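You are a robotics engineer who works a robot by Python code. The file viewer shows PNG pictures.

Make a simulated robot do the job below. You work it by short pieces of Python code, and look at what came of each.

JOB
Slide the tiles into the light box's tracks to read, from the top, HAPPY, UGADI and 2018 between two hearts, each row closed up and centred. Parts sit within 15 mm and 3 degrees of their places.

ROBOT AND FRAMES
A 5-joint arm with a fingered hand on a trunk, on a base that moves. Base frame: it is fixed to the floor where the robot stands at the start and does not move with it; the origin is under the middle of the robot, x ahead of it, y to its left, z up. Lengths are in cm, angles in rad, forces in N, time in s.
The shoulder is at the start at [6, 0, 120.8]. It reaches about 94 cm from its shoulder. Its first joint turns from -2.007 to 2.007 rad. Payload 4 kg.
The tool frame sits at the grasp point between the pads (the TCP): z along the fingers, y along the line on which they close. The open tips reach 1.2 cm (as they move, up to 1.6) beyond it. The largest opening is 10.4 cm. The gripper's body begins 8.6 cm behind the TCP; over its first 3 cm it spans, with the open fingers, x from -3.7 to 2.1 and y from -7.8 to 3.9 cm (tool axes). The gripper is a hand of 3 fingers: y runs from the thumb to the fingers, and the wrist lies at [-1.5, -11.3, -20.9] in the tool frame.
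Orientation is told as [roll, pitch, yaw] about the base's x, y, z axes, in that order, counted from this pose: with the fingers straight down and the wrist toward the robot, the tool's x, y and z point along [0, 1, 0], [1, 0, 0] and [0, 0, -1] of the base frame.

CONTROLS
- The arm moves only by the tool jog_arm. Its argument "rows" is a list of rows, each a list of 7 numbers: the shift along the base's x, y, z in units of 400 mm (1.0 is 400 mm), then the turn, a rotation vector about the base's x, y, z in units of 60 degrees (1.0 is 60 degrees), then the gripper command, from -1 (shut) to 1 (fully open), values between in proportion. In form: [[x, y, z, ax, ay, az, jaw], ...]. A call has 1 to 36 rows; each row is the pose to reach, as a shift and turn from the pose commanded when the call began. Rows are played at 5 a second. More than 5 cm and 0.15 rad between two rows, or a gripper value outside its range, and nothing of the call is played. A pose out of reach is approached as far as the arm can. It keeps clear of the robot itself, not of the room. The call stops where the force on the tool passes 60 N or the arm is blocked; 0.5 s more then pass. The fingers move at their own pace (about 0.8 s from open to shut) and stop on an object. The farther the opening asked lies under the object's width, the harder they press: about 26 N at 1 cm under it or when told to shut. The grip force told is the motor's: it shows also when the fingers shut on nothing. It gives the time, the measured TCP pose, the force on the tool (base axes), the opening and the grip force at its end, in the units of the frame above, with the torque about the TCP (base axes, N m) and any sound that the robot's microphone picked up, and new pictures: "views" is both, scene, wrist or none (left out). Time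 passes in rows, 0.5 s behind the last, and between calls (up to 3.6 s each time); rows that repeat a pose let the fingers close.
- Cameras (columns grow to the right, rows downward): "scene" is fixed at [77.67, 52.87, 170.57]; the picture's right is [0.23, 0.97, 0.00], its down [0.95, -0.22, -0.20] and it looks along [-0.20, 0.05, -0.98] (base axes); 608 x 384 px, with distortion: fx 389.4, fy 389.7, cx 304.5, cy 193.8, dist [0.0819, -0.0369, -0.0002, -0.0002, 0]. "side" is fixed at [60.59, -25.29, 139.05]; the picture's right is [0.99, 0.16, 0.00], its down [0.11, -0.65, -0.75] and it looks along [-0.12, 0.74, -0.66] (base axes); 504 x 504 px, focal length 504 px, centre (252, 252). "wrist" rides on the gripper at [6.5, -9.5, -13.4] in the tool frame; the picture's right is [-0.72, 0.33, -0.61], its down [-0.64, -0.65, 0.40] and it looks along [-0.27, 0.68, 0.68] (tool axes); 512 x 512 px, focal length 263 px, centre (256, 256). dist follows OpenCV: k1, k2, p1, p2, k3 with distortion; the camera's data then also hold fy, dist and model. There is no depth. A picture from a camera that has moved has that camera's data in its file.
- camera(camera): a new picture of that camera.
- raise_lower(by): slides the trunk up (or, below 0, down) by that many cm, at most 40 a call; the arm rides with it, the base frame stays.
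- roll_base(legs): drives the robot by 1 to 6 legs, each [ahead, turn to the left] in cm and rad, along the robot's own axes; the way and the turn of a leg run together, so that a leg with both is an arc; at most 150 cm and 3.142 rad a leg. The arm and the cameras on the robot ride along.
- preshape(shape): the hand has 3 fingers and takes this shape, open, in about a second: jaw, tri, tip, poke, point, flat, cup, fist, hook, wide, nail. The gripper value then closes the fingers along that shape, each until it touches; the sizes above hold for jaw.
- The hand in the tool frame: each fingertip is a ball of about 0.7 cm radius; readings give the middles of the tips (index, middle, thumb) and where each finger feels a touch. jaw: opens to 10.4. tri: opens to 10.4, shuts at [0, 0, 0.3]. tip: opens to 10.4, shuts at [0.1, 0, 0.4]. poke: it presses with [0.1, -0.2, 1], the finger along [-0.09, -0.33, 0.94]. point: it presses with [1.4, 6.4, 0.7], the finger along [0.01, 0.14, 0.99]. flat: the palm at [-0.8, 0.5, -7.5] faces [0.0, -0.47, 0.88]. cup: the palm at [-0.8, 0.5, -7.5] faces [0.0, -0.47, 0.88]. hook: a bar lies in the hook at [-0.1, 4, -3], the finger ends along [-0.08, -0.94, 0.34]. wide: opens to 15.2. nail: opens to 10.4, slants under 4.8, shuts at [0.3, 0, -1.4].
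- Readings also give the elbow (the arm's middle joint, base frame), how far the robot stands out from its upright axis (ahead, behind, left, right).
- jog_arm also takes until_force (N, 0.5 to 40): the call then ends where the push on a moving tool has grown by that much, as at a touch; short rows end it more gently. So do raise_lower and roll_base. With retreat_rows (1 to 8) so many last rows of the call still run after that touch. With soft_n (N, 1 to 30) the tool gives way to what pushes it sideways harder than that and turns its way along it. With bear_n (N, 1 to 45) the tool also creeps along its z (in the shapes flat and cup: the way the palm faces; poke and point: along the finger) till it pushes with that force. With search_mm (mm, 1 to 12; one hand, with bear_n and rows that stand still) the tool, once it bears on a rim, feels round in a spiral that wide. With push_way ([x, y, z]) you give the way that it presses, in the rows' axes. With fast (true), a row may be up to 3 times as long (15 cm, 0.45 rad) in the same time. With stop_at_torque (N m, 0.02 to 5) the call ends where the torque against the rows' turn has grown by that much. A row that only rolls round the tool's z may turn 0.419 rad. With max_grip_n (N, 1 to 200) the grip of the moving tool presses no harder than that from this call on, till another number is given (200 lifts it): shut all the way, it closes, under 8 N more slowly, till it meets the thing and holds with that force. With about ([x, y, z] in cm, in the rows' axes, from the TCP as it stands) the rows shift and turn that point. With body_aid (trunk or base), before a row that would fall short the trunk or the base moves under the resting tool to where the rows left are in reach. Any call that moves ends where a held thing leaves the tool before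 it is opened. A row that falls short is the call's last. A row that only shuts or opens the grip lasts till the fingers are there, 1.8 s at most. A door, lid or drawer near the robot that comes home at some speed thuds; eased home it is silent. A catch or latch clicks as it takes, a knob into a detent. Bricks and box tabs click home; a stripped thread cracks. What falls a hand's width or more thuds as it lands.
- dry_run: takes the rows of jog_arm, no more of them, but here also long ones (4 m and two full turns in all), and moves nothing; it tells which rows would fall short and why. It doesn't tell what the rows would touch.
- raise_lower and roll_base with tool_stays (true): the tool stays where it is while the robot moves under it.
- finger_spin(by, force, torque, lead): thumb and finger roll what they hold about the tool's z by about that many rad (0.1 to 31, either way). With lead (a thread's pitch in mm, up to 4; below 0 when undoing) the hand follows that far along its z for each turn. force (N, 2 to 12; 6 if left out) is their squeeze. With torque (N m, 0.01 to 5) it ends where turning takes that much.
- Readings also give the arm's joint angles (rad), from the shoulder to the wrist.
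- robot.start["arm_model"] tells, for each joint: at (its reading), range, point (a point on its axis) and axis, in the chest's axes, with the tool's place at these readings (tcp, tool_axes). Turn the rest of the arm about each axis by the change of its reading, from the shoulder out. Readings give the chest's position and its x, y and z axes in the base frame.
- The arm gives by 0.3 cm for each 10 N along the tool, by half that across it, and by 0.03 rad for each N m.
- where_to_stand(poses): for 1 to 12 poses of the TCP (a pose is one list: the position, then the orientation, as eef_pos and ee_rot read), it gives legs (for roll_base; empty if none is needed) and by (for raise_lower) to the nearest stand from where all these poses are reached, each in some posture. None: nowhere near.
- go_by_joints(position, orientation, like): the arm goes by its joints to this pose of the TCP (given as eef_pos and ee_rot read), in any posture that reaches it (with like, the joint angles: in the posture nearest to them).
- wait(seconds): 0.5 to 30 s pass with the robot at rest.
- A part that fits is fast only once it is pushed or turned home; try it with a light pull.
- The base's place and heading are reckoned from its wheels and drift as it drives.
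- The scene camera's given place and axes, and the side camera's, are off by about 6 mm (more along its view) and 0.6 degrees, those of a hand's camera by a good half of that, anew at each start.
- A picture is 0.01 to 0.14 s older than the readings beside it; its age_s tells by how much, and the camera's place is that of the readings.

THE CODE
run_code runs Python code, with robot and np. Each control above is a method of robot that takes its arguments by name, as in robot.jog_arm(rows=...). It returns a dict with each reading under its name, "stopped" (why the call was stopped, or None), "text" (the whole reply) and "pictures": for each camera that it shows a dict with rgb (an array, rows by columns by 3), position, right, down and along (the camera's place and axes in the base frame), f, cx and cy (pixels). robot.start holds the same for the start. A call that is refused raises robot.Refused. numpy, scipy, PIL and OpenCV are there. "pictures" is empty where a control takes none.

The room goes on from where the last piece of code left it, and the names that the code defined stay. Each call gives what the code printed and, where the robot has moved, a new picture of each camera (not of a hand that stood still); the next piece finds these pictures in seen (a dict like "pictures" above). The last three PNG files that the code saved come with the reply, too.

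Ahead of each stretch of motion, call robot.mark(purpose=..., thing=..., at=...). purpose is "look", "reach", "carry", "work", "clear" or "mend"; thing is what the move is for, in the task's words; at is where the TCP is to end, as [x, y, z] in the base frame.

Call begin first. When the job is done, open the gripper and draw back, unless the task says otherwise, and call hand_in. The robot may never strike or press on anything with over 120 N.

Request:
begin()

```text
The code runs in /workdir/runs/start0.
time: 0.0
eef_pos: [34.49, 2.5, 74.53]
ee_rot: [0.046, -0.492, -0.012]
force: [-0.5, 0.4, -0.2]
torque: [0.0, 0.02, 0.0]
opening: 10.34
finger_force: 0.1
shape: jaw
fingertips: [[0.56, 5.84, 0.31], [-1.1, 5.87, 0.4], [-0.09, -5.86, 0.25]]
joint angles: [-0.03, 1.682, 0.0, 2.33, 0.0, -2.011, 0.045]
elbow: [39.21, 1.07, 113.1]
trunk travel left (down, up): [-72.1, 26.9]
robot x, y, heading: [0.33, 0.23, -0.0]
stands out: [46.5, 28.6, 32.6, 32.6]
chest position: [-0.12, 0.08, 120.81]
chest axes: [[1.0, 0.0, 0.0], [0.0, 1.0, -0.0001], [0.0, 0.0001, 1.0]]
at 0 s; pictures: scene, wrist, side
```

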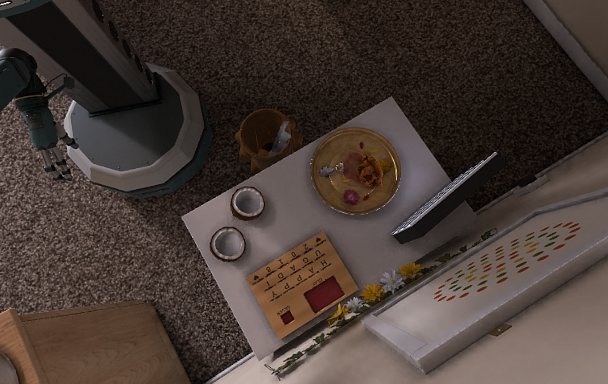

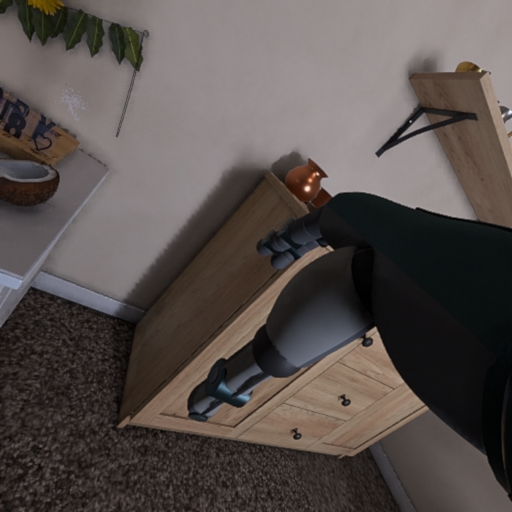

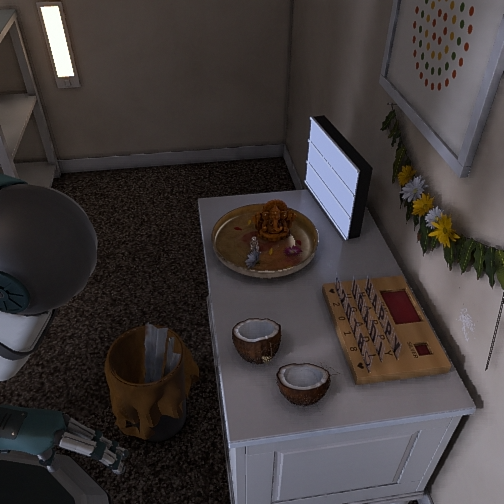

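```python
from PIL import Image
import cv2, json
print(robot.start.keys())
for k,v in robot.start.items():
    if k not in('pictures',): print(k, v)
for n,p in robot.start['pictures'].items():
    print(n,{k:v for k,v in p.items() if k!='rgb'})
    Image.fromarray(p['rgb']).save(f'start_{n}.png')
def crop(rgb,x0,y0,x1,y1,s,name,gamma=1.0):
    a=rgb[y0:y1,x0:x1].astype(np.float32)/255
    a=a**gamma
    a=cv2.resize(a,None,fx=s,fy=s,interpolation=cv2.INTER_CUBIC)
    Image.fromarray((np.clip(a,0,1)*255).astype(np.uint8)).save(name)
P=robot.start['pictures']
crop(P['scene']['rgb'],230,210,380,360,7,'a.png',0.7)
crop(P['side']['rgb'],300,250,470,400,7,'b.png',0.7)
crop(P['side']['rgb'],270,100,400,260,7,'c.png',0.7)
```

```text
dict_keys(['stopped', 'text', 'time', 'eef_pos', 'ee_rot', 'force', 'torque', 'opening', 'finger_force', 'shape', 'fingertips', 'joint angles', 'elbow', 'trunk travel left (down, up)', 'robot x, y, heading', 'stands out', 'chest position', 'chest axes', 'pictures', 'arm_model'])
stopped None
text time: 0.0
eef_pos: [34.49, 2.5, 74.53]
ee_rot: [0.046, -0.492, -0.012]
force: [-0.5, 0.4, -0.2]
torque: [0.0, 0.02, 0.0]
opening: 10.34
finger_force: 0.1
shape: jaw
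fingertips: [[0.56, 5.84, 0.31], [-1.1, 5.87, 0.4], [-0.09, -5.86, 0.25]]
joint angles: [-0.03, 1.682, 0.0, 2.33, 0.0, -2.011, 0.045]
elbow: [39.21, 1.07, 113.1]
trunk travel left (down, up): [-72.1, 26.9]
robot x, y, heading: [0.33, 0.23, -0.0]
stands out: [46.5, 28.6, 32.6, 32.6]
chest position: [-0.12, 0.08, 120.81]
chest axes: [[1.0, 0.0, 0.0], [0.0, 1.0, -0.0001], [0.0, 0.0001, 1.0]]
time 0.0
eef_pos [34.49, 2.5, 74.53]
ee_rot [0.046, -0.492, -0.012]
force [-0.5, 0.4, -0.2]
torque [0.0, 0.02, 0.0]
opening 10.34
finger_force 0.1
shape jaw
fingertips [[0.56, 5.84, 0.31], [-1.1, 5.87, 0.4], [-0.09, -5.86, 0.25]]
joint angles [-0.03, 1.682, 0.0, 2.33, 0.0, -2.011, 0.045]
elbow [39.21, 1.07, 113.1]
trunk travel left (down, up) [-72.1, 26.9]
robot x, y, heading [0.33, 0.23, -0.0]
stands out [46.5, 28.6, 32.6, 32.6]
chest position [-0.12, 0.08, 120.81]
chest axes [[1.0, 0.0, 0.0], [0.0, 1.0, -0.0001], [0.0, 0.0001, 1.0]]
arm_model {'at': [-0.0295, 1.68232, 0.0, 2.33071, 0.0, -2.0101, 0.0459], 'range': [[-1.95477, 1.95477], [-0.31416, 2.70526], [0.0, 0.0], [0.03491, 2.56563], [0.0, 0.0], [-2.00713, 2.00713], [-3.00197, 3.00197]], 'point': [[6.0, -0.01, -9.99], [6.0, -0.01, 0.01], [16.11, 0.29, -1.13], [39.29, 0.97, -7.48], [33.02, 0.79, -17.65], [14.57, 0.25, -33.17], [20.92, 0.43, -36.1]], 'axis': [[0.0, 0.0001, -1.0], [-0.0295, 0.9996, 0.0001], [0.0, 0.0, 0.0], [-0.0295, 0.9996, 0.0001], [0.0, 0.0, 0.0], [-0.0295, 0.9996, 0.0001], [0.9077, 0.0268, -0.4189]], 'slides': [False, False, False, False, False, False, False], 'tcp': [34.44, 2.5, -46.17], 'tool_axes': [[-0.0102, 0.9991, 0.0418], [0.8813, -0.0107, 0.4724], [0.4724, 0.0417, -0.8804]]}
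scene {'position': array([ 77.67,  52.87, 170.57]), 'right': array([0.2272, 0.9739, 0.    ]), 'down': array([ 0.9533, -0.2224, -0.2042]), 'along': array([-0.1989,  0.0464, -0.9789]), 'f': 389.4, 'cx': 304.5, 'cy': 193.8, 'fy': 389.7, 'dist': array([ 0.0819, -0.0369, -0.0002, -0.0002,  0.    ]), 'model': 'radial', 'age_s': 0.095}
wrist {'position': array([19.68,  8.52, 82.03]), 'right': array([ 0.0034, -0.7467,  0.6651]), 'down': array([-0.3772, -0.6169, -0.6908]), 'along': array([ 0.9262, -0.2485, -0.2838]), 'f': 262.8, 'cx': 256.0, 'cy': 256.0, 'age_s': 0.05}
side {'position': array([ 60.59, -25.29, 139.05]), 'right': array([0.9866, 0.1631, 0.    ]), 'down': array([ 0.1074, -0.6498, -0.7525]), 'along': array([-0.1228,  0.7424, -0.6586]), 'f': 503.7, 'cx': 252.0, 'cy': 252.0, 'age_s': 0.117}
at 0 s; pictures: a.png, b.png, c.png
```

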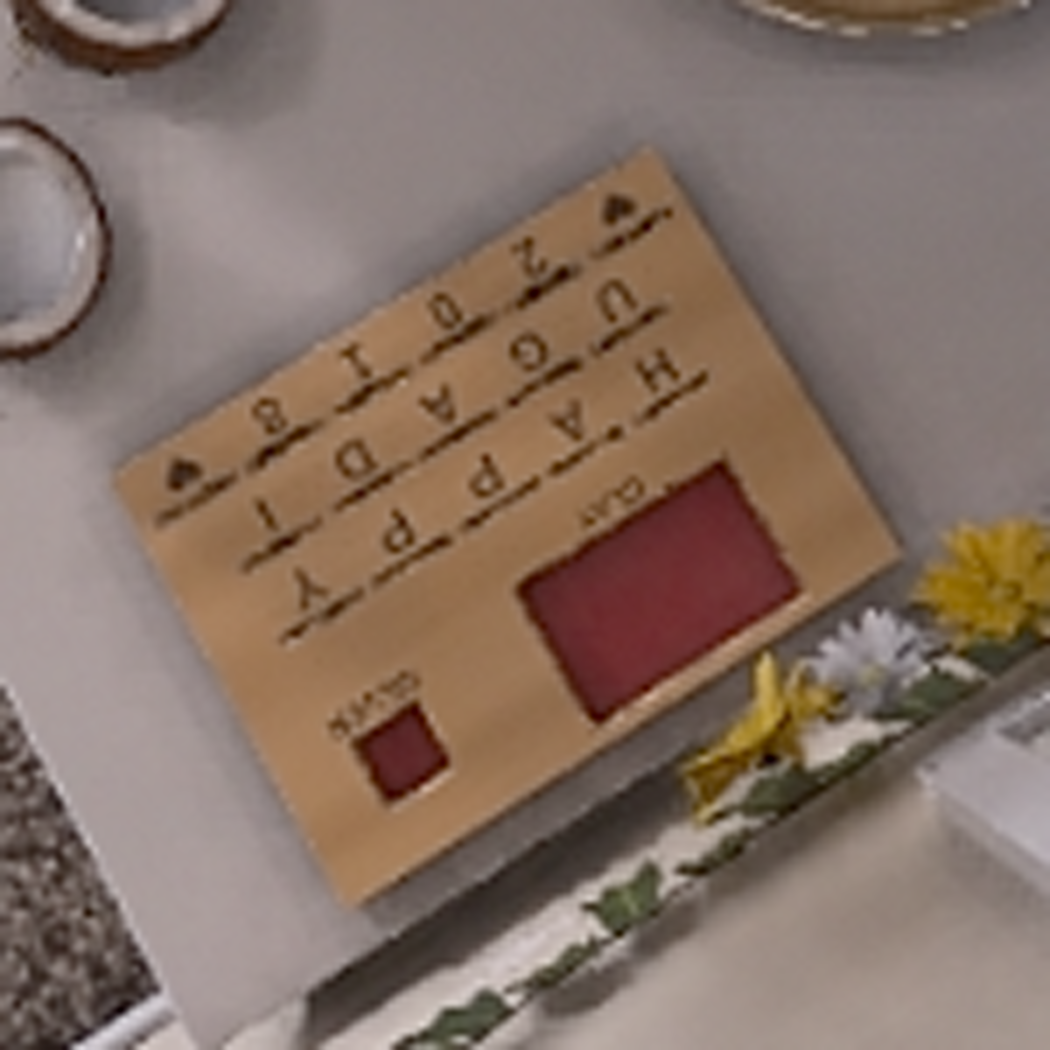

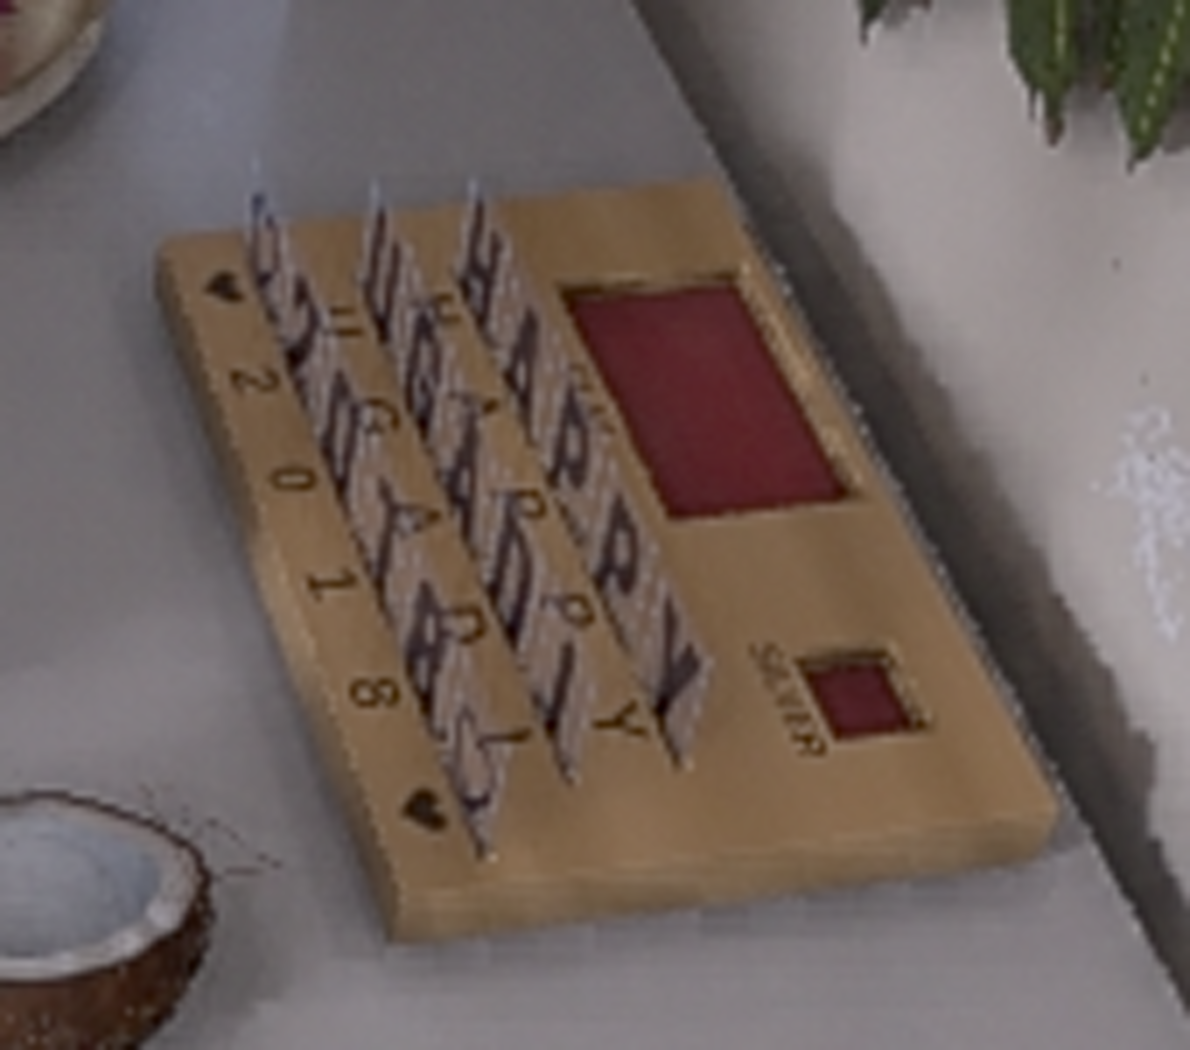

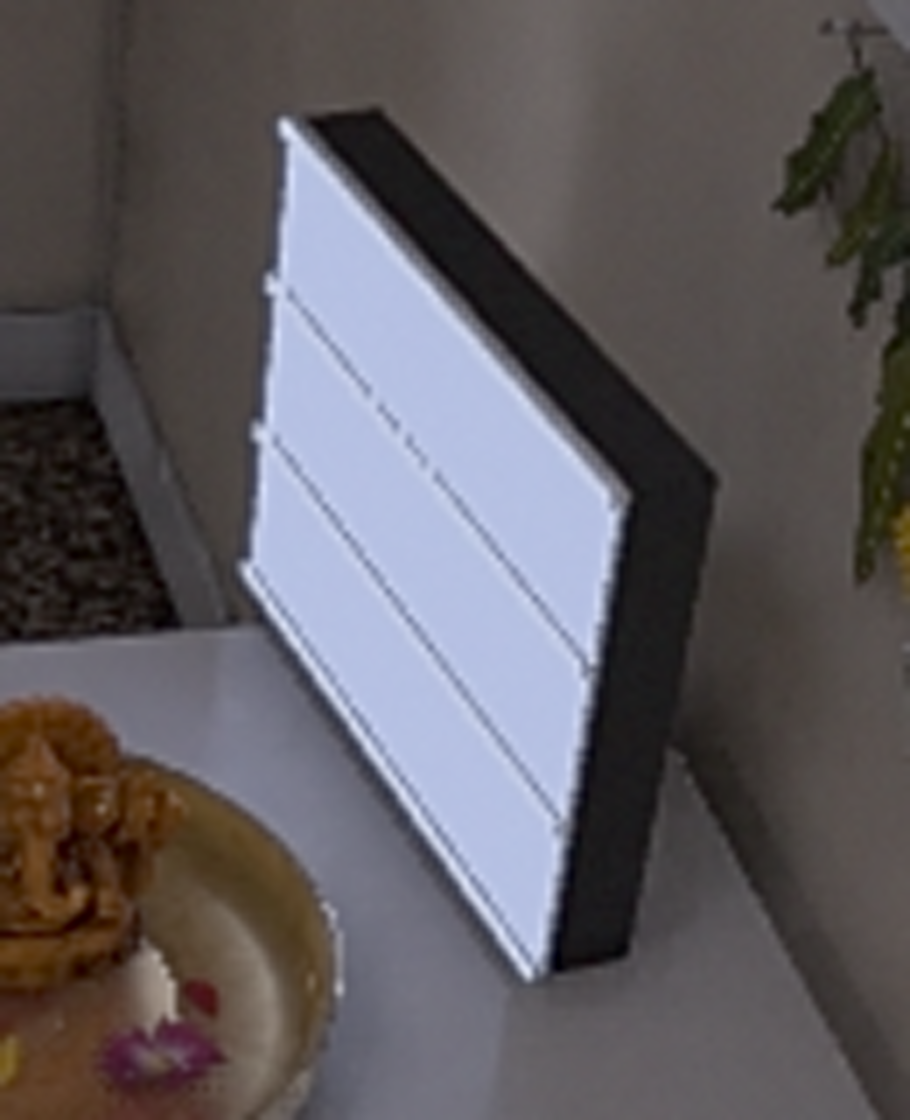

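```python
crop(P['scene']['rgb'],380,135,510,255,8,'a.png',0.6)
crop(P['wrist']['rgb'],0,60,130,220,7,'b.png',0.6)
crop(P['side']['rgb'],180,170,490,470,3.5,'c.png',0.7)
import time
```

```text
at 0 s; pictures: a.png, b.png, c.png
```

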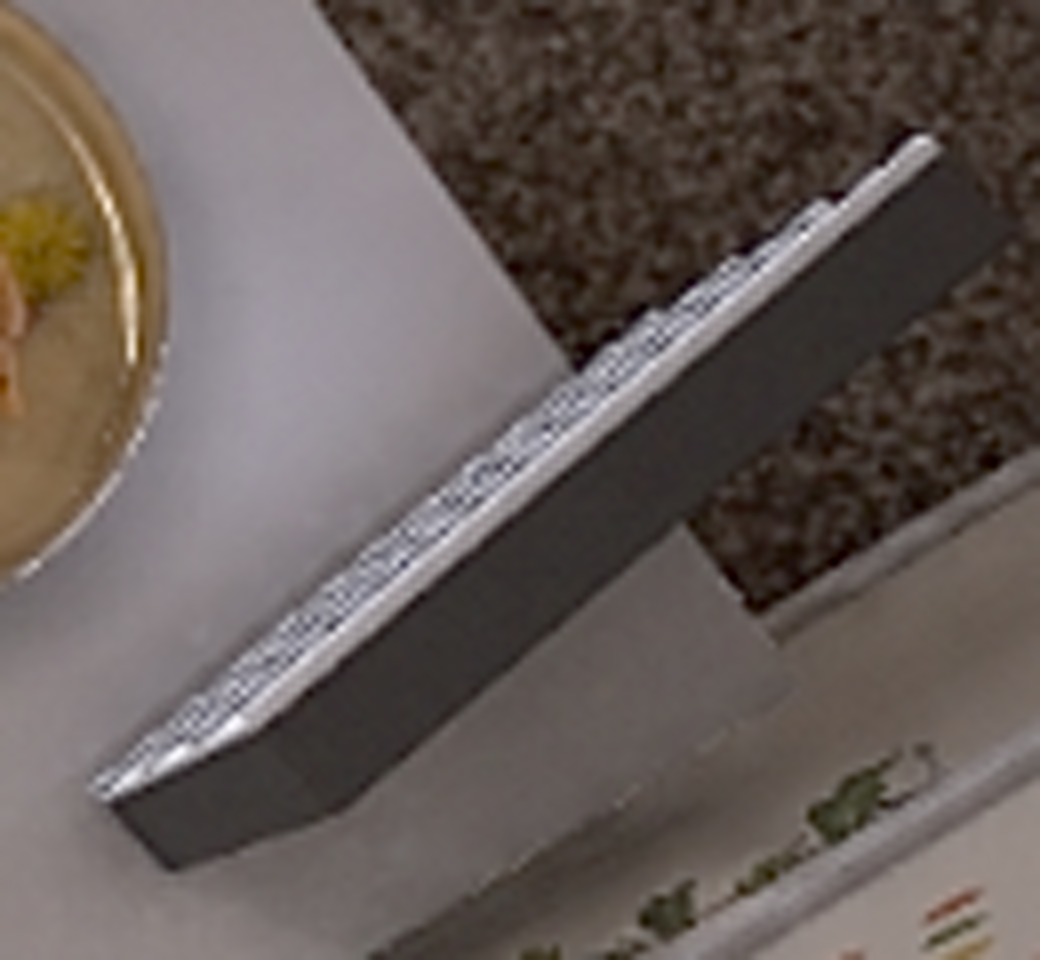

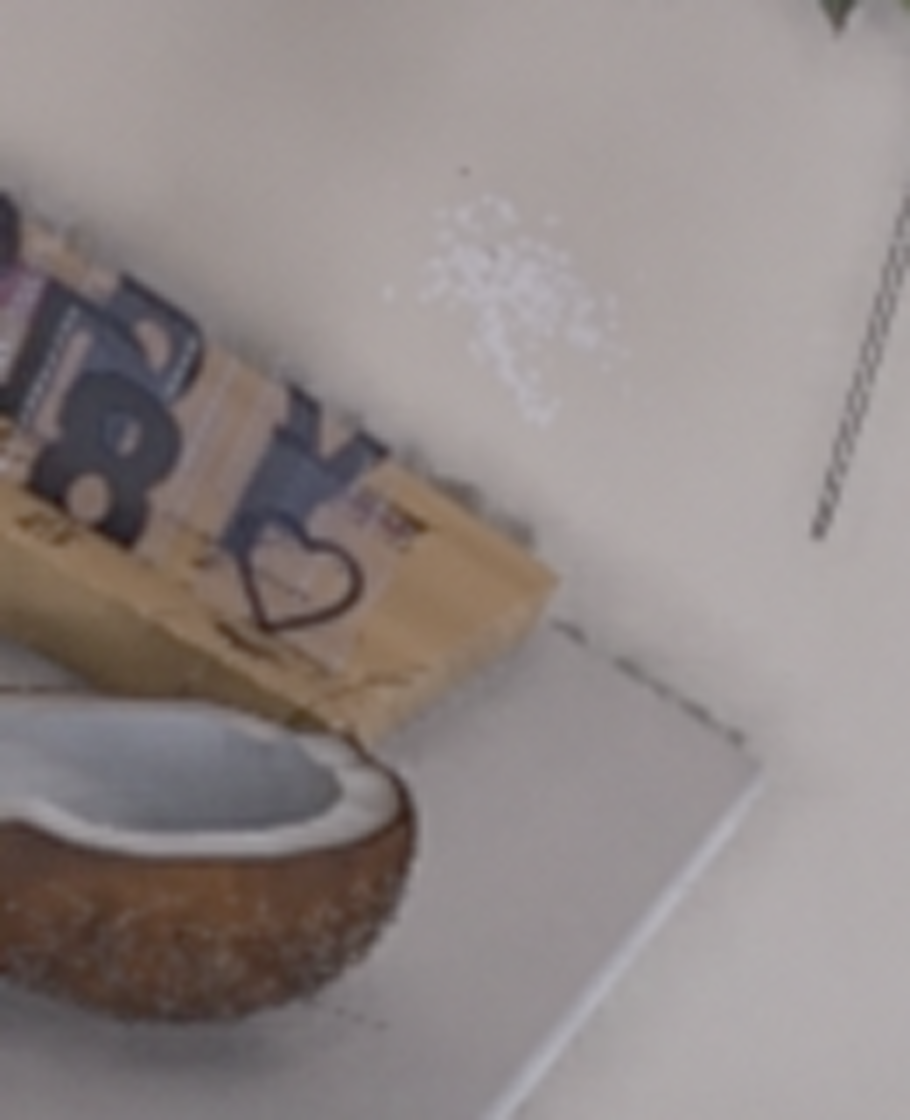

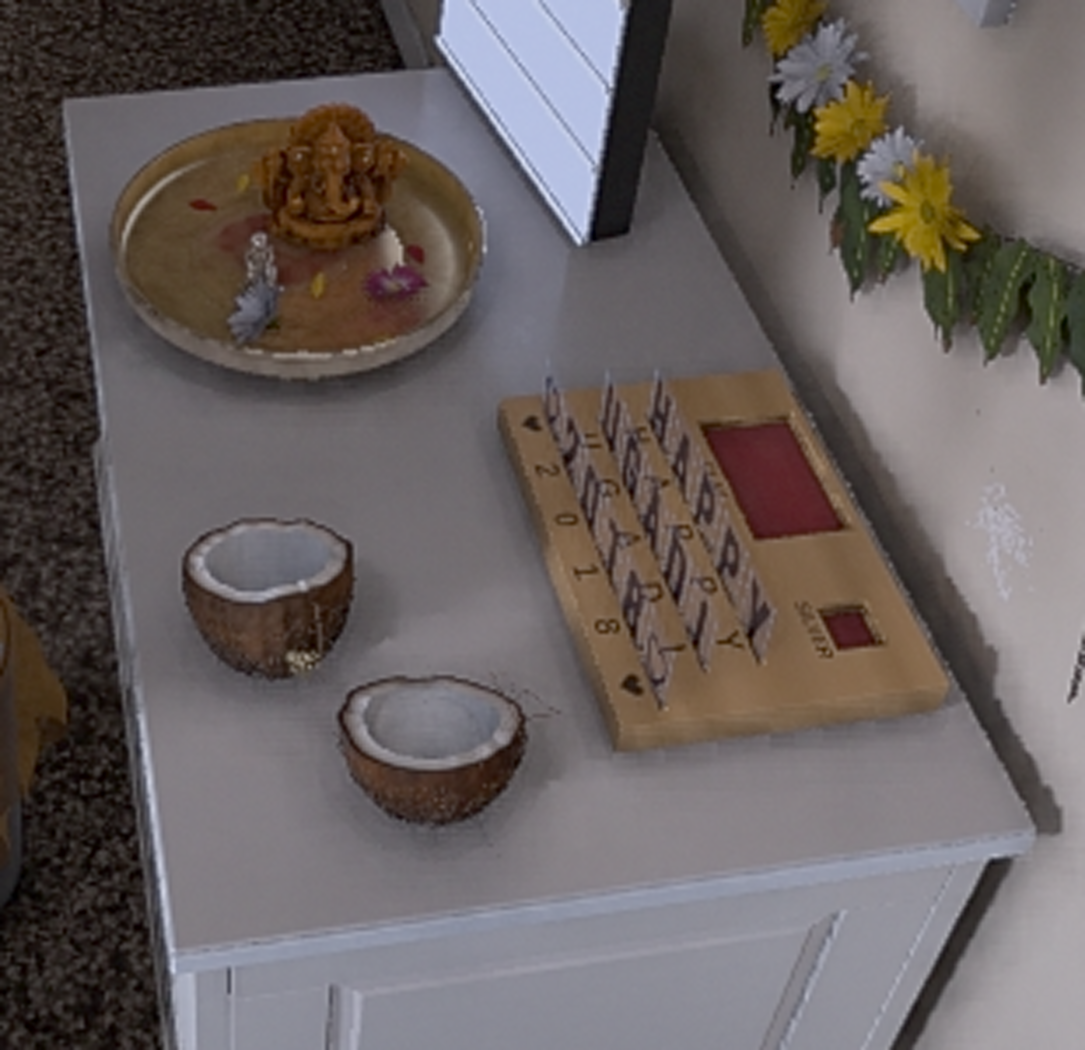

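```python
from scipy.spatial.transform import Rotation as Rot
from scipy.optimize import least_squares
np.set_printoptions(precision=3,suppress=True,linewidth=160)
def ray(c,uv):
    u,v=uv
    x=(u-c['cx'])/c['f']; y=(v-c['cy'])/c.get('fy',c['f'])
    if 'dist' in c and c['dist'] is not None:
        q=cv2.undistortPoints(np.array([[[x,y]]],float),np.eye(3),np.array(c['dist'],float))[0,0]; x,y=q
    d=x*np.array(c['right'])+y*np.array(c['down'])+np.array(c['along'])
    return np.array(c['position'],float), d/np.linalg.norm(d)
def proj(c,X):
    X=np.atleast_2d(np.array(X,float))-np.array(c['position'])
    z=X@np.array(c['along']); x=X@np.array(c['right'])/z; y=X@np.array(c['down'])/z
    if 'dist' in c and c['dist'] is not None:
        k1,k2,p1,p2,k3=c['dist']; r2=x*x+y*y; f=1+k1*r2+k2*r2*r2+k3*r2**3
        x,y=x*f+2*p1*x*y+p2*(r2+2*x*x), y*f+p1*(r2+2*y*y)+2*p2*x*y
    return np.stack([c['cx']+c['f']*x, c['cy']+c.get('fy',c['f'])*y],-1)
def tri(obs):
    A=np.zeros((3,3));b=np.zeros(3);rs=[]
    for c,uv in obs:
        o,d=ray(c,uv);M=np.eye(3)-np.outer(d,d);A+=M;b+=M@o;rs.append((o,M))
    X=np.linalg.solve(A,b)
    return X,[np.linalg.norm(M@(X-o)) for o,M in rs]
def onz(c,uv,z):
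    o,d=ray(c,uv); return o+d*(z-o[2])/d[2]
def un(x0,y0,s): return lambda X,Y:(x0+X/s,y0+Y/s)
sa=un(230,210,7); sb=un(300,250,7); sc=un(380,135,8); sd=un(270,100,7); se=un(180,170,3.5)
pairs={'bFL':(sa(648,145),sb(165,243)),'bFR':(sa(113,476),sb(398,893)),'bBR':(sa(353,908),sb(1056,808)),'bBL':(sa(903,553),sb(718,180)),
'heartL':(sa(618,210),sb(225,287)),'heartR':(sa(183,474),sb(424,810)),'8':(sa(268,414),sb(373,692)),'2':(sa(531,258),sb(254,381)),'Y':(sa(308,592),sb(620,720)),
'TNF':(sc(238,722),sd(622,497)),'TNB':(sc(345,810),sd(718,482)),'TFF':(sc(925,135),sd(283,120)),'TFB':(sc(1020,225),sd(380,110)),'BNF':(sc(95,790),sd(532,980)),'BNB':(sc(178,870),sd(628,955)),'BFF':(sc(655,312),sd(243,570)),
'cabFR':((181,216),se(175,955)),'cabFL':((391.5,97),se(63,100)),'cabBR':((259,360),se(1033,830)),
'coco1':((247,201),se(268,558)),'coco2':((228,243),se(432,722)),'gan':((372,172),se(333,125))}
T={}
for k,(a,b) in pairs.items():
    X,e=tri([(P['scene'],a),(P['side'],b)]);T[k]=X;print(k,X,np.round(e,2))
```

```text
bFL [64.856 61.299 54.035] [1.36 1.36]
bFR [73.05  36.388 53.739] [1.46 1.46]
bBR [91.919 42.617 53.716] [1.34 1.34]
bBL [83.616 67.612 54.086] [1.35 1.35]
heartL [67.112 59.42  54.134] [1.52 1.52]
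heartR [73.697 39.254 53.955] [1.41 1.41]
8 [72.139 43.194 54.122] [1.4 1.4]
2 [68.242 55.36  54.052] [1.51 1.51]
Y [79.469 43.377 54.12 ] [1.45 1.45]
TNF [70.336 81.328 73.771] [1.38 1.38]
TNB [73.694 83.932 73.15 ] [1.35 1.35]
TFF [ 56.816 107.907  73.522] [1.56 1.56]
TFB [ 60.485 109.862  73.384] [1.41 1.41]
BNF [70.102 81.799 51.711] [1.53 1.53]
BNB [73.731 84.01  51.687] [1.5 1.5]
BFF [ 56.848 107.812  52.04 ] [1.72 1.72]
cabFR [50.22  20.052 51.049] [1.3 1.3]
cabFL [26.411 93.755 51.514] [1.95 1.95]
cabBR [96.206 35.33  51.002] [1.24 1.24]
coco1 [51.792 41.417 58.421] [1.34 1.34]
coco2 [62.293 33.396 55.91 ] [1.29 1.29]
gan [51.632 78.415 62.915] [2.31 2.31]
at 0 s; pictures: none, as the robot has not moved
```

```python
crop(P['scene']['rgb'],0,0,330,384,3,'a.png',0.6)
crop(P['side']['rgb'],0,280,260,504,4,'b.png',0.6)
crop(P['scene']['rgb'],280,0,608,384,3,'c.png',0.6)
```

```text
at 0 s; pictures: a.png, b.png, c.png
```

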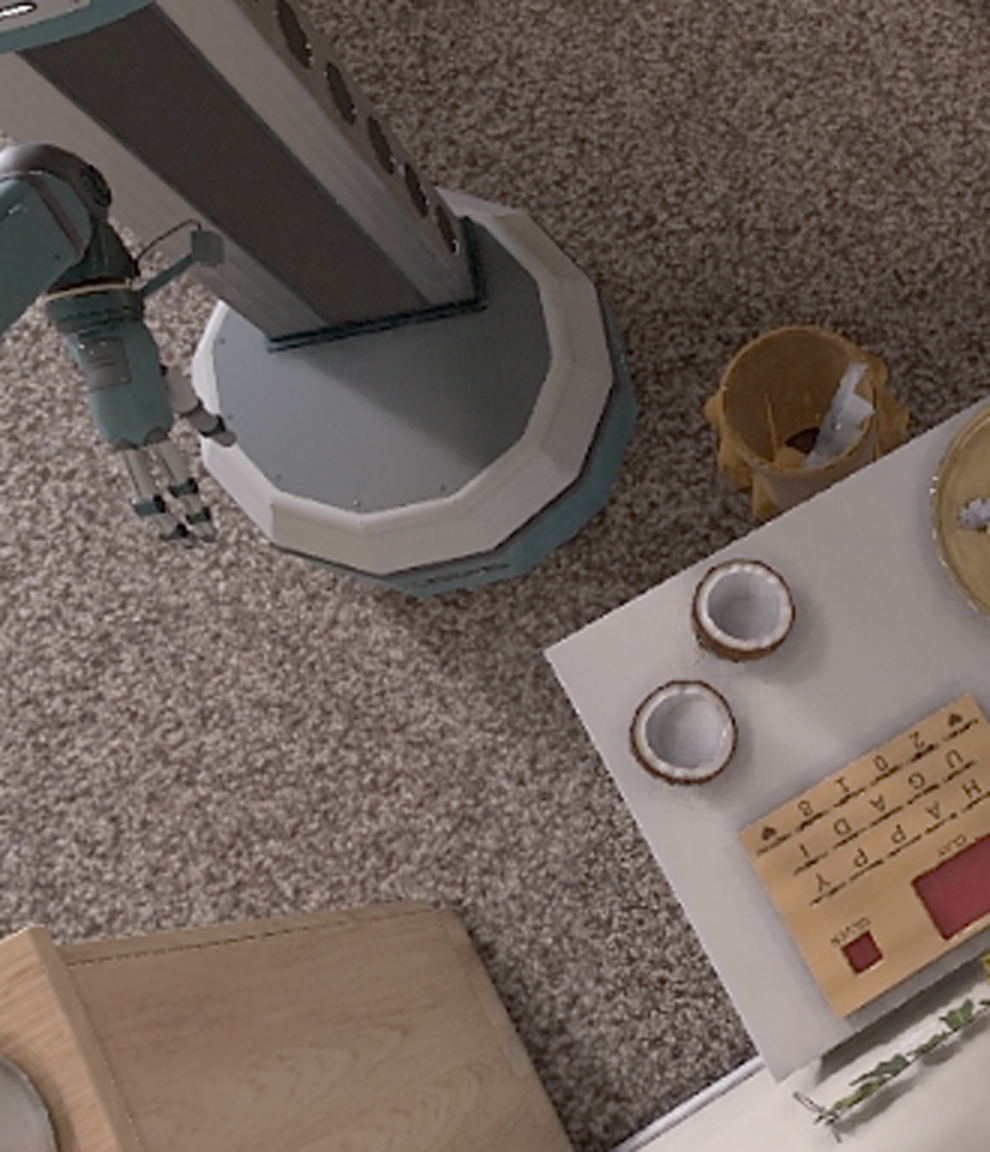

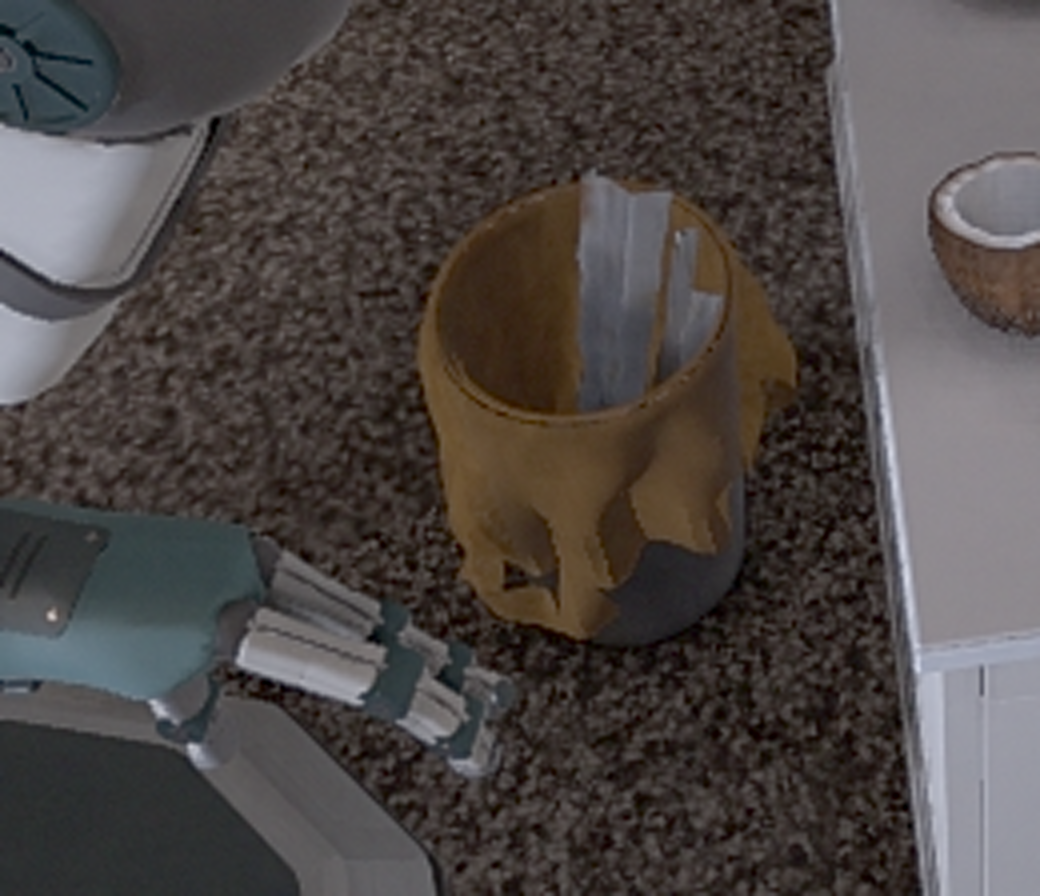

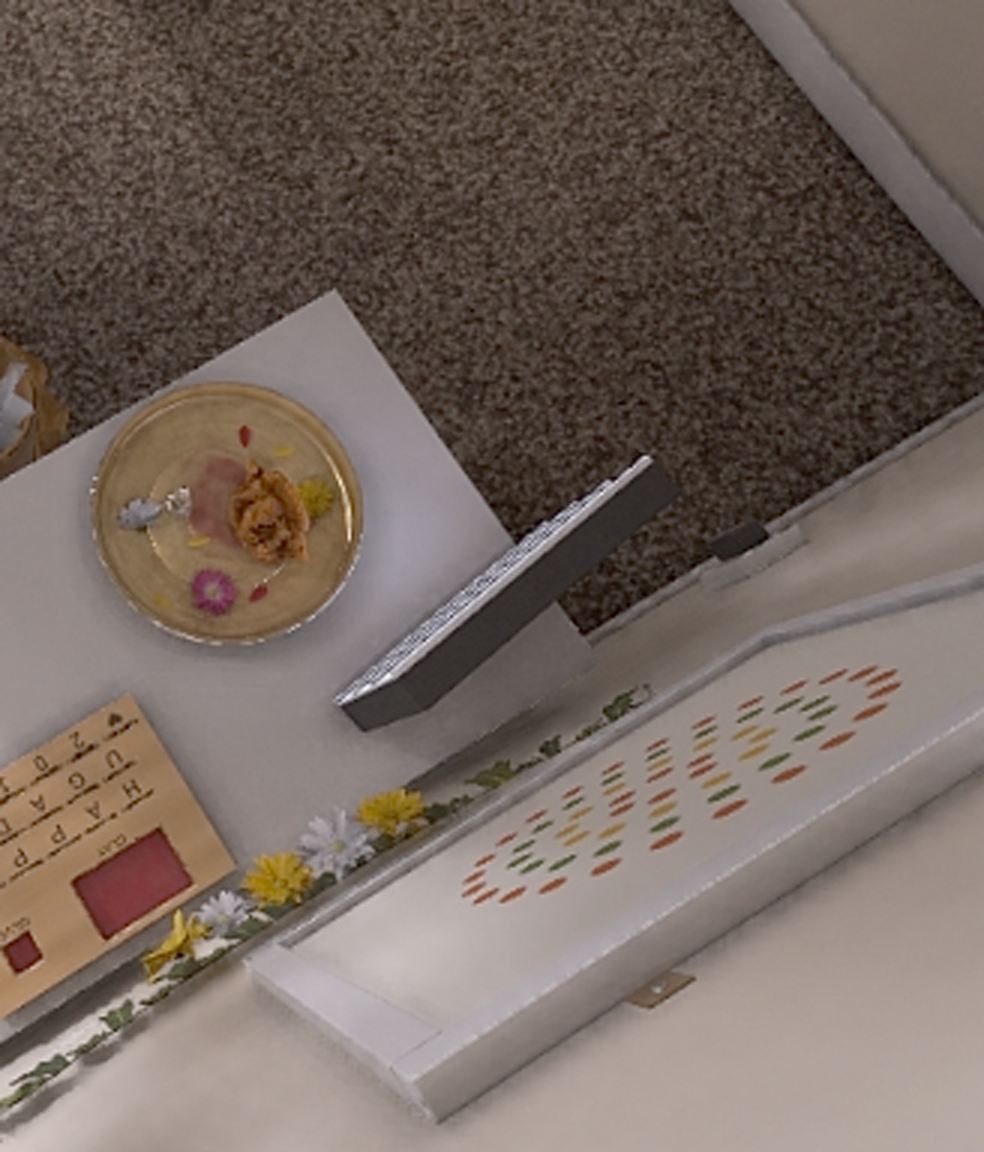

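```python
A0=np.radians(18.0)
nn=np.array([np.cos(A0),np.sin(A0),0]); ll=np.array([-np.sin(A0),np.cos(A0),0]); up=np.array([0,0,1.])
def NL(X): X=np.array(X,float); return np.array([X[:2]@nn[:2],X[:2]@ll[:2]]+list(X[2:3]))
def XY(N,L,z=0): return N*nn+L*ll+z*up
s1=un(0,0,3); s2=un(0,280,4); s3=un(280,0,3)
for k in T: print(k,NL(T[k]))
X,e=tri([(P['scene'],s1(798,398)),(P['side'],s2(580,303))]);print('bin rim',X,NL(X),e)
print('bin r',np.linalg.norm(onz(P['scene'],s1(718,398),X[2])-onz(P['scene'],s1(878,398),X[2]))/2)
print('dresser floor front',NL(onz(P['scene'],s1(455,910),0)), onz(P['scene'],s1(455,910),0),NL(onz(P['scene'],s1(572,1150),0)))
print('wrist',NL(onz(P['wrist'],(118,427),0)),NL(onz(P['wrist'],(138,325),0)),NL(onz(P['wrist'],(350,457),0)))
X,e=tri([(P['scene'],s1(42,925)),(P['wrist'],(309,212))]);print('dresser top corner',X,NL(X),e)
print('wall floor',NL(onz(P['scene'],s1(620,1145),0)),NL(onz(P['scene'],s3(980,395),0)))
for nm,a,b in [('flowerY1',s3(175,945),(441,231)),('flowerW',s3(335,843),(414,189)),('flowerY3',s3(393,812),(406,175)),('frame corner',s3(250,962),(462,174)),('plate c',s3(228,513),(265,237)),('silver',s3(176,500),(254,238))]:
    X,e=tri([(P['scene'],a),(P['side'],b)]);print(nm,X,NL(X),e)
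def eul2R(e):
    R0=np.array([[0,1,0],[1,0,0],[0,0,-1.]]).T
    return Rot.from_euler('xyz',e).as_matrix()@R0
def R2eul(R):
    R0=np.array([[0,1,0],[1,0,0],[0,0,-1.]]).T
    return Rot.from_matrix(R@R0.T).as_euler('xyz')
R=eul2R(robot.start['ee_rot']);print(R.T)
for t in robot.start['fingertips']:
    X=np.array(robot.start['eef_pos'])+R@np.array(t); print(X,proj(P['scene'],X)*3,(proj(P['side'],X)-[0,280])*4,proj(P['wrist'],X))
```

```text
bFL [80.624 38.257 54.035]
bFR [80.719 12.033 53.739]
bBR [100.59   12.126  53.716]
bBL [100.417  38.464  54.086]
heartL [82.189 35.773 54.134]
heartR [82.22  14.56  53.955]
8 [81.956 18.788 54.122]
2 [82.009 31.563 54.052]
Y [88.983 16.697 54.12 ]
TNF [92.025 55.613 73.771]
TNB [96.024 57.051 73.15 ]
TFF [87.38  85.069 73.522]
TFB [91.474 85.794 73.384]
BNF [91.948 56.133 51.711]
BNB [96.083 57.114 51.687]
BFF [87.381 84.968 52.04 ]
cabFR [53.959  3.551 51.049]
cabFL [54.09  81.004 51.514]
cabBR [102.415   3.872  51.002]
coco1 [62.056 23.385 58.421]
coco2 [69.564 12.512 55.91 ]
gan [73.336 58.622 62.915]
bin rim [21.103 50.693 30.677] [35.735 41.69  30.677] [np.float64(1.7197833811081473), np.float64(1.719783381108144)]
bin r 10.067989083061388
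dresser floor front [ 66.695 -33.817   0.   ] [ 73.881 -11.551   0.   ] [102.284 -33.989   0.   ]
wrist [ 64.244 -32.456   0.   ] [103.184 -33.059   0.   ] [  64.563 -160.326    0.   ]
dresser top corner [70.071 -7.628 81.013] [ 64.284 -28.908  81.013] [np.float64(1.2726745115064164), np.float64(1.272674511506432)]
wall floor [105.095 -28.337   0.   ] [105.305 174.864   0.   ]
flowerY1 [86.709 58.813 75.449] [100.639  29.139  75.449] [np.float64(1.4740132886332458), np.float64(1.4740132886332271)]
flowerW [82.234 72.888 75.661] [100.733  43.909  75.661] [np.float64(1.3251975750529206), np.float64(1.3251975750529565)]
flowerY3 [80.837 77.917 75.976] [100.958  49.123  75.976] [np.float64(1.4226125715732463), np.float64(1.4226125715732354)]
frame corner [88.03  62.788 86.611] [103.124  32.512  86.611] [np.float64(1.1133720901059814), np.float64(1.1133720901059538)]
plate c [49.004 75.589 54.748] [69.964 56.746 54.748] [np.float64(1.7252513442206705), np.float64(1.7252513442206623)]
silver [47.166 70.167 58.482] [66.54  52.158 58.482] [np.float64(1.9458168707353534), np.float64(1.9458168707353296)]
[[-0.01   0.999  0.041]
 [ 0.881 -0.011  0.472]
 [ 0.472  0.04  -0.88 ]]
[39.778  3.01  77.039] [[206.432 507.869]] [[510.064 702.563]] [[266.593 246.988]]
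[39.863  1.355 76.906] [[186.259 513.715]] [[495.069 755.123]] [[280.099 260.154]]
[29.444  2.482 71.538] [[223.9   414.122]] [[241.958 747.983]] [[208.645 397.673]]
at 0 s; pictures: none, as the robot has not moved
```

```python
def overlay(c,lines,box,s,name,gamma=0.6,rgb=None,pts=None):
    x0,y0,x1,y1=box
    a=((c['rgb'] if rgb is None else rgb)[y0:y1,x0:x1].astype(np.float32)/255)**gamma
    a=(np.clip(cv2.resize(a,None,fx=s,fy=s,interpolation=cv2.INTER_CUBIC),0,1)*255).astype(np.uint8).copy()
    for L_,col in lines:
        q=(proj(c,L_)-[x0,y0])*s-0.5
        cv2.polylines(a,[np.round(q*16).astype(np.int32)],False,col,1,cv2.LINE_AA,4)
    if pts is not None:
        for X in pts:
            q=(proj(c,X)[0]-[x0,y0])*s-0.5
            cv2.circle(a,tuple(np.round(q*16).astype(int)),3*16,(255,0,0),1,cv2.LINE_AA,4)
    Image.fromarray(a).save(name)
t=np.linspace(0,2*np.pi,60)
circ=lambda r,z,c=(0.33,0.23):np.stack([c[0]+r*np.cos(t),c[1]+r*np.sin(t),z+0*t],1)
overlay(P['scene'],[(circ(28.6,3),(255,0,0)),(circ(32.6,3),(0,255,0)),(circ(28.6,25),(255,255,0))],(40,40,240,220),5,'a.png')
AM=robot.start['arm_model']
def fk(q):
    R=np.eye(3);p=np.zeros(3)
    for i in range(7):
        ax=np.array(AM['axis'][i]); 
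        if np.linalg.norm(ax)<.1: continue
        Ri=Rot.from_rotvec(ax/np.linalg.norm(ax)*(q[i]-AM['at'][i])).as_matrix(); pi=np.array(AM['point'][i])
        p=p+R@(pi-Ri@pi); R=R@Ri
    Rt=Rot.from_matrix(np.array(AM['tool_axes']).T).as_matrix()
    return R@np.array(AM['tcp'])+p, R@Rt
print(fk(robot.start['joint angles']))
def toolR(azn,theta,pitch=0):
    n=np.array([np.cos(azn),np.sin(azn),0]); l=np.array([-n[1],n[0],0])
    z=np.sin(theta)*l-np.cos(theta)*up; y=n; x=np.cross(y,z)
    return Rot.from_rotvec(-l*pitch).as_matrix()@np.stack([x,y,z],1)
for th in (15,20,25,30,35,45,55):
    Rr=toolR(np.radians(27),np.radians(th))
    pose=list(XY(92.2,54.5,62))+list(R2eul(Rr))
    try:
        r=robot.where_to_stand(poses=[pose]); print(th,r['text'])
    except Exception as ex: print(th,ex)
```

```text
(array([ 34.492,   2.513, -46.148]), array([[-0.011,  0.88 ,  0.474],
       [ 0.999, -0.01 ,  0.041],
       [ 0.041,  0.474, -0.88 ]]))
15 legs: None
by: None
20 legs: None
by: None
25 legs: None
by: None
30 legs: None
by: None
35 legs: None
by: None
45 legs: None
by: None
55 legs: None
by: None
at 0 s; pictures: scene, wrist, side, a.png
```

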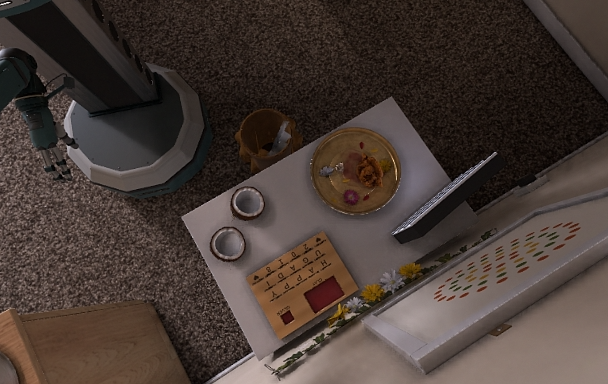

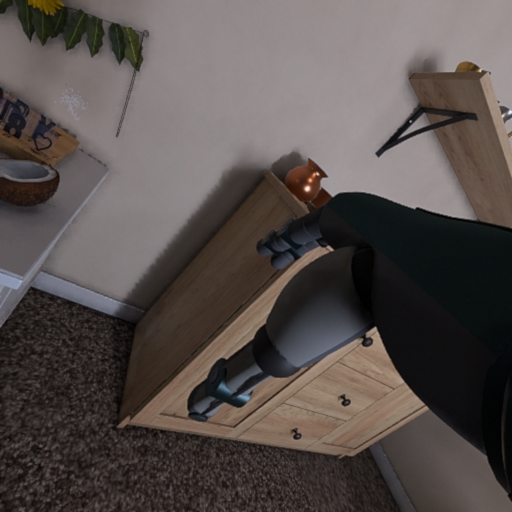

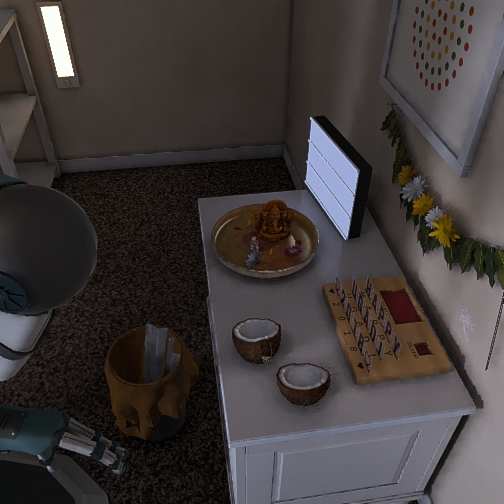

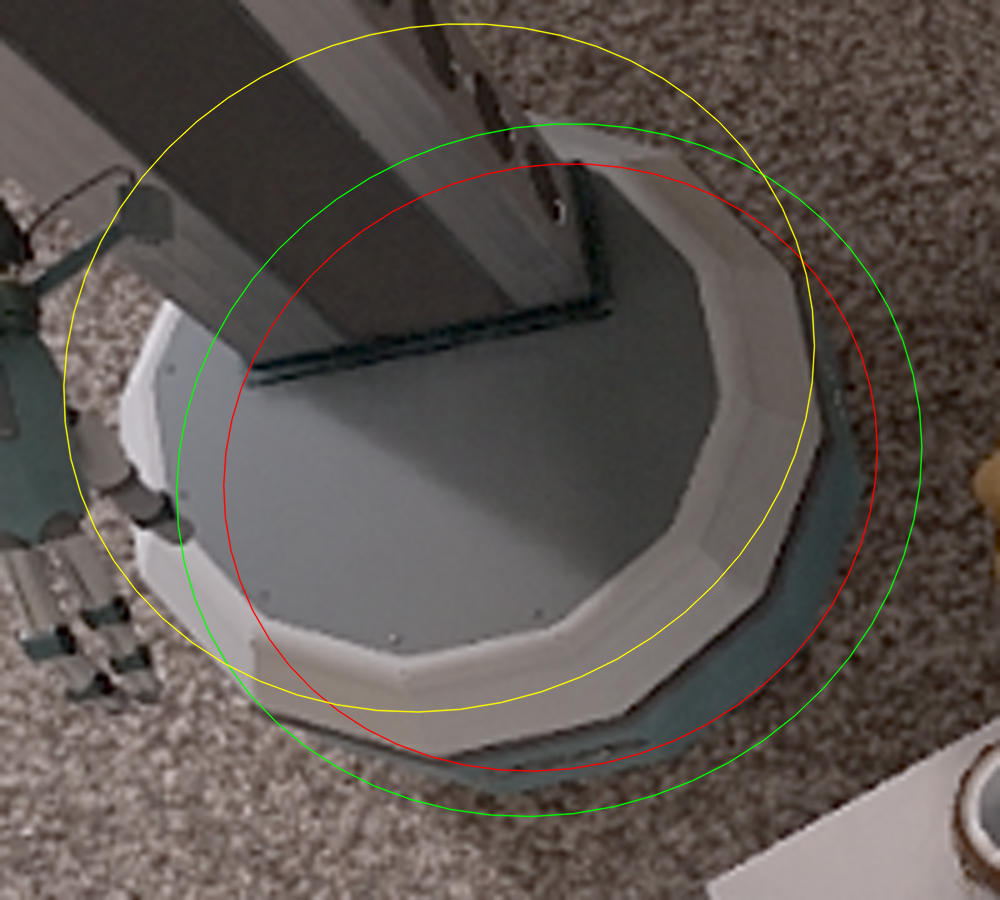

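```python
for nm,pos,azn in [('H',XY(91.3,33.7,58),18),('heartR',XY(84,14.5,58),18),('box',XY(92.2,54.5,69),27),('boxleft',XY(87,86.5,62),27)]:
  for th in (-45,-25,0,25,35,45,60,90):
    Rr=toolR(np.radians(azn),np.radians(th))
    pose=list(pos)+list(R2eul(Rr))
    r=robot.where_to_stand(poses=[pose]); print(nm,th,r['text'].replace('\n',' '))
```

```text
H -45 legs: None by: None
H -25 legs: None by: None
H 0 legs: None by: None
H 25 legs: [[22.5, 0.0], [0.0, 0.262]] by: -40.0
H 35 legs: [[0.0, -0.244], [30.92, 0.0], [0.0, 0.506]] by: -40.0
H 45 legs: [[0.0, -0.197], [38.24, 0.0], [0.0, 0.197]] by: -50.0
H 60 legs: None by: None
H 90 legs: None by: None
heartR -45 legs: None by: None
heartR -25 legs: None by: None
heartR 0 legs: [[0.0, -1.571], [-15.0, 0.0], [0.0, 1.571]] by: -40.0
heartR 25 legs: [[0.0, -0.244], [30.92, 0.0], [0.0, 0.244]] by: -20.0
heartR 35 legs: [[0.0, -0.38], [40.39, 0.0], [0.0, 0.642]] by: -20.0
heartR 45 legs: [[0.0, -0.541], [43.73, 0.0], [0.0, 0.017]] by: -40.0
heartR 60 legs: None by: None
heartR 90 legs: None by: None
box -45 legs: None by: None
box -25 legs: [[0.0, -1.48], [-82.84, 0.0], [0.0, 1.742]] by: -30.0
box 0 legs: None by: None
box 25 legs: None by: None
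box 35 legs: None by: None
box 45 legs: None by: None
box 60 legs: None by: None
box 90 legs: None by: None
boxleft -45 legs: None by: None
boxleft -25 legs: [[0.0, -1.571], [-112.5, 0.0], [0.0, 1.571]] by: 0.0
boxleft 0 legs: [[0.0, -1.374], [-76.49, 0.0], [0.0, 1.374]] by: -30.0
boxleft 25 legs: None by: None
boxleft 35 legs: None by: None
boxleft 45 legs: None by: None
boxleft 60 legs: None by: None
boxleft 90 legs: None by: None
at 0 s; pictures: scene, wrist, side
```

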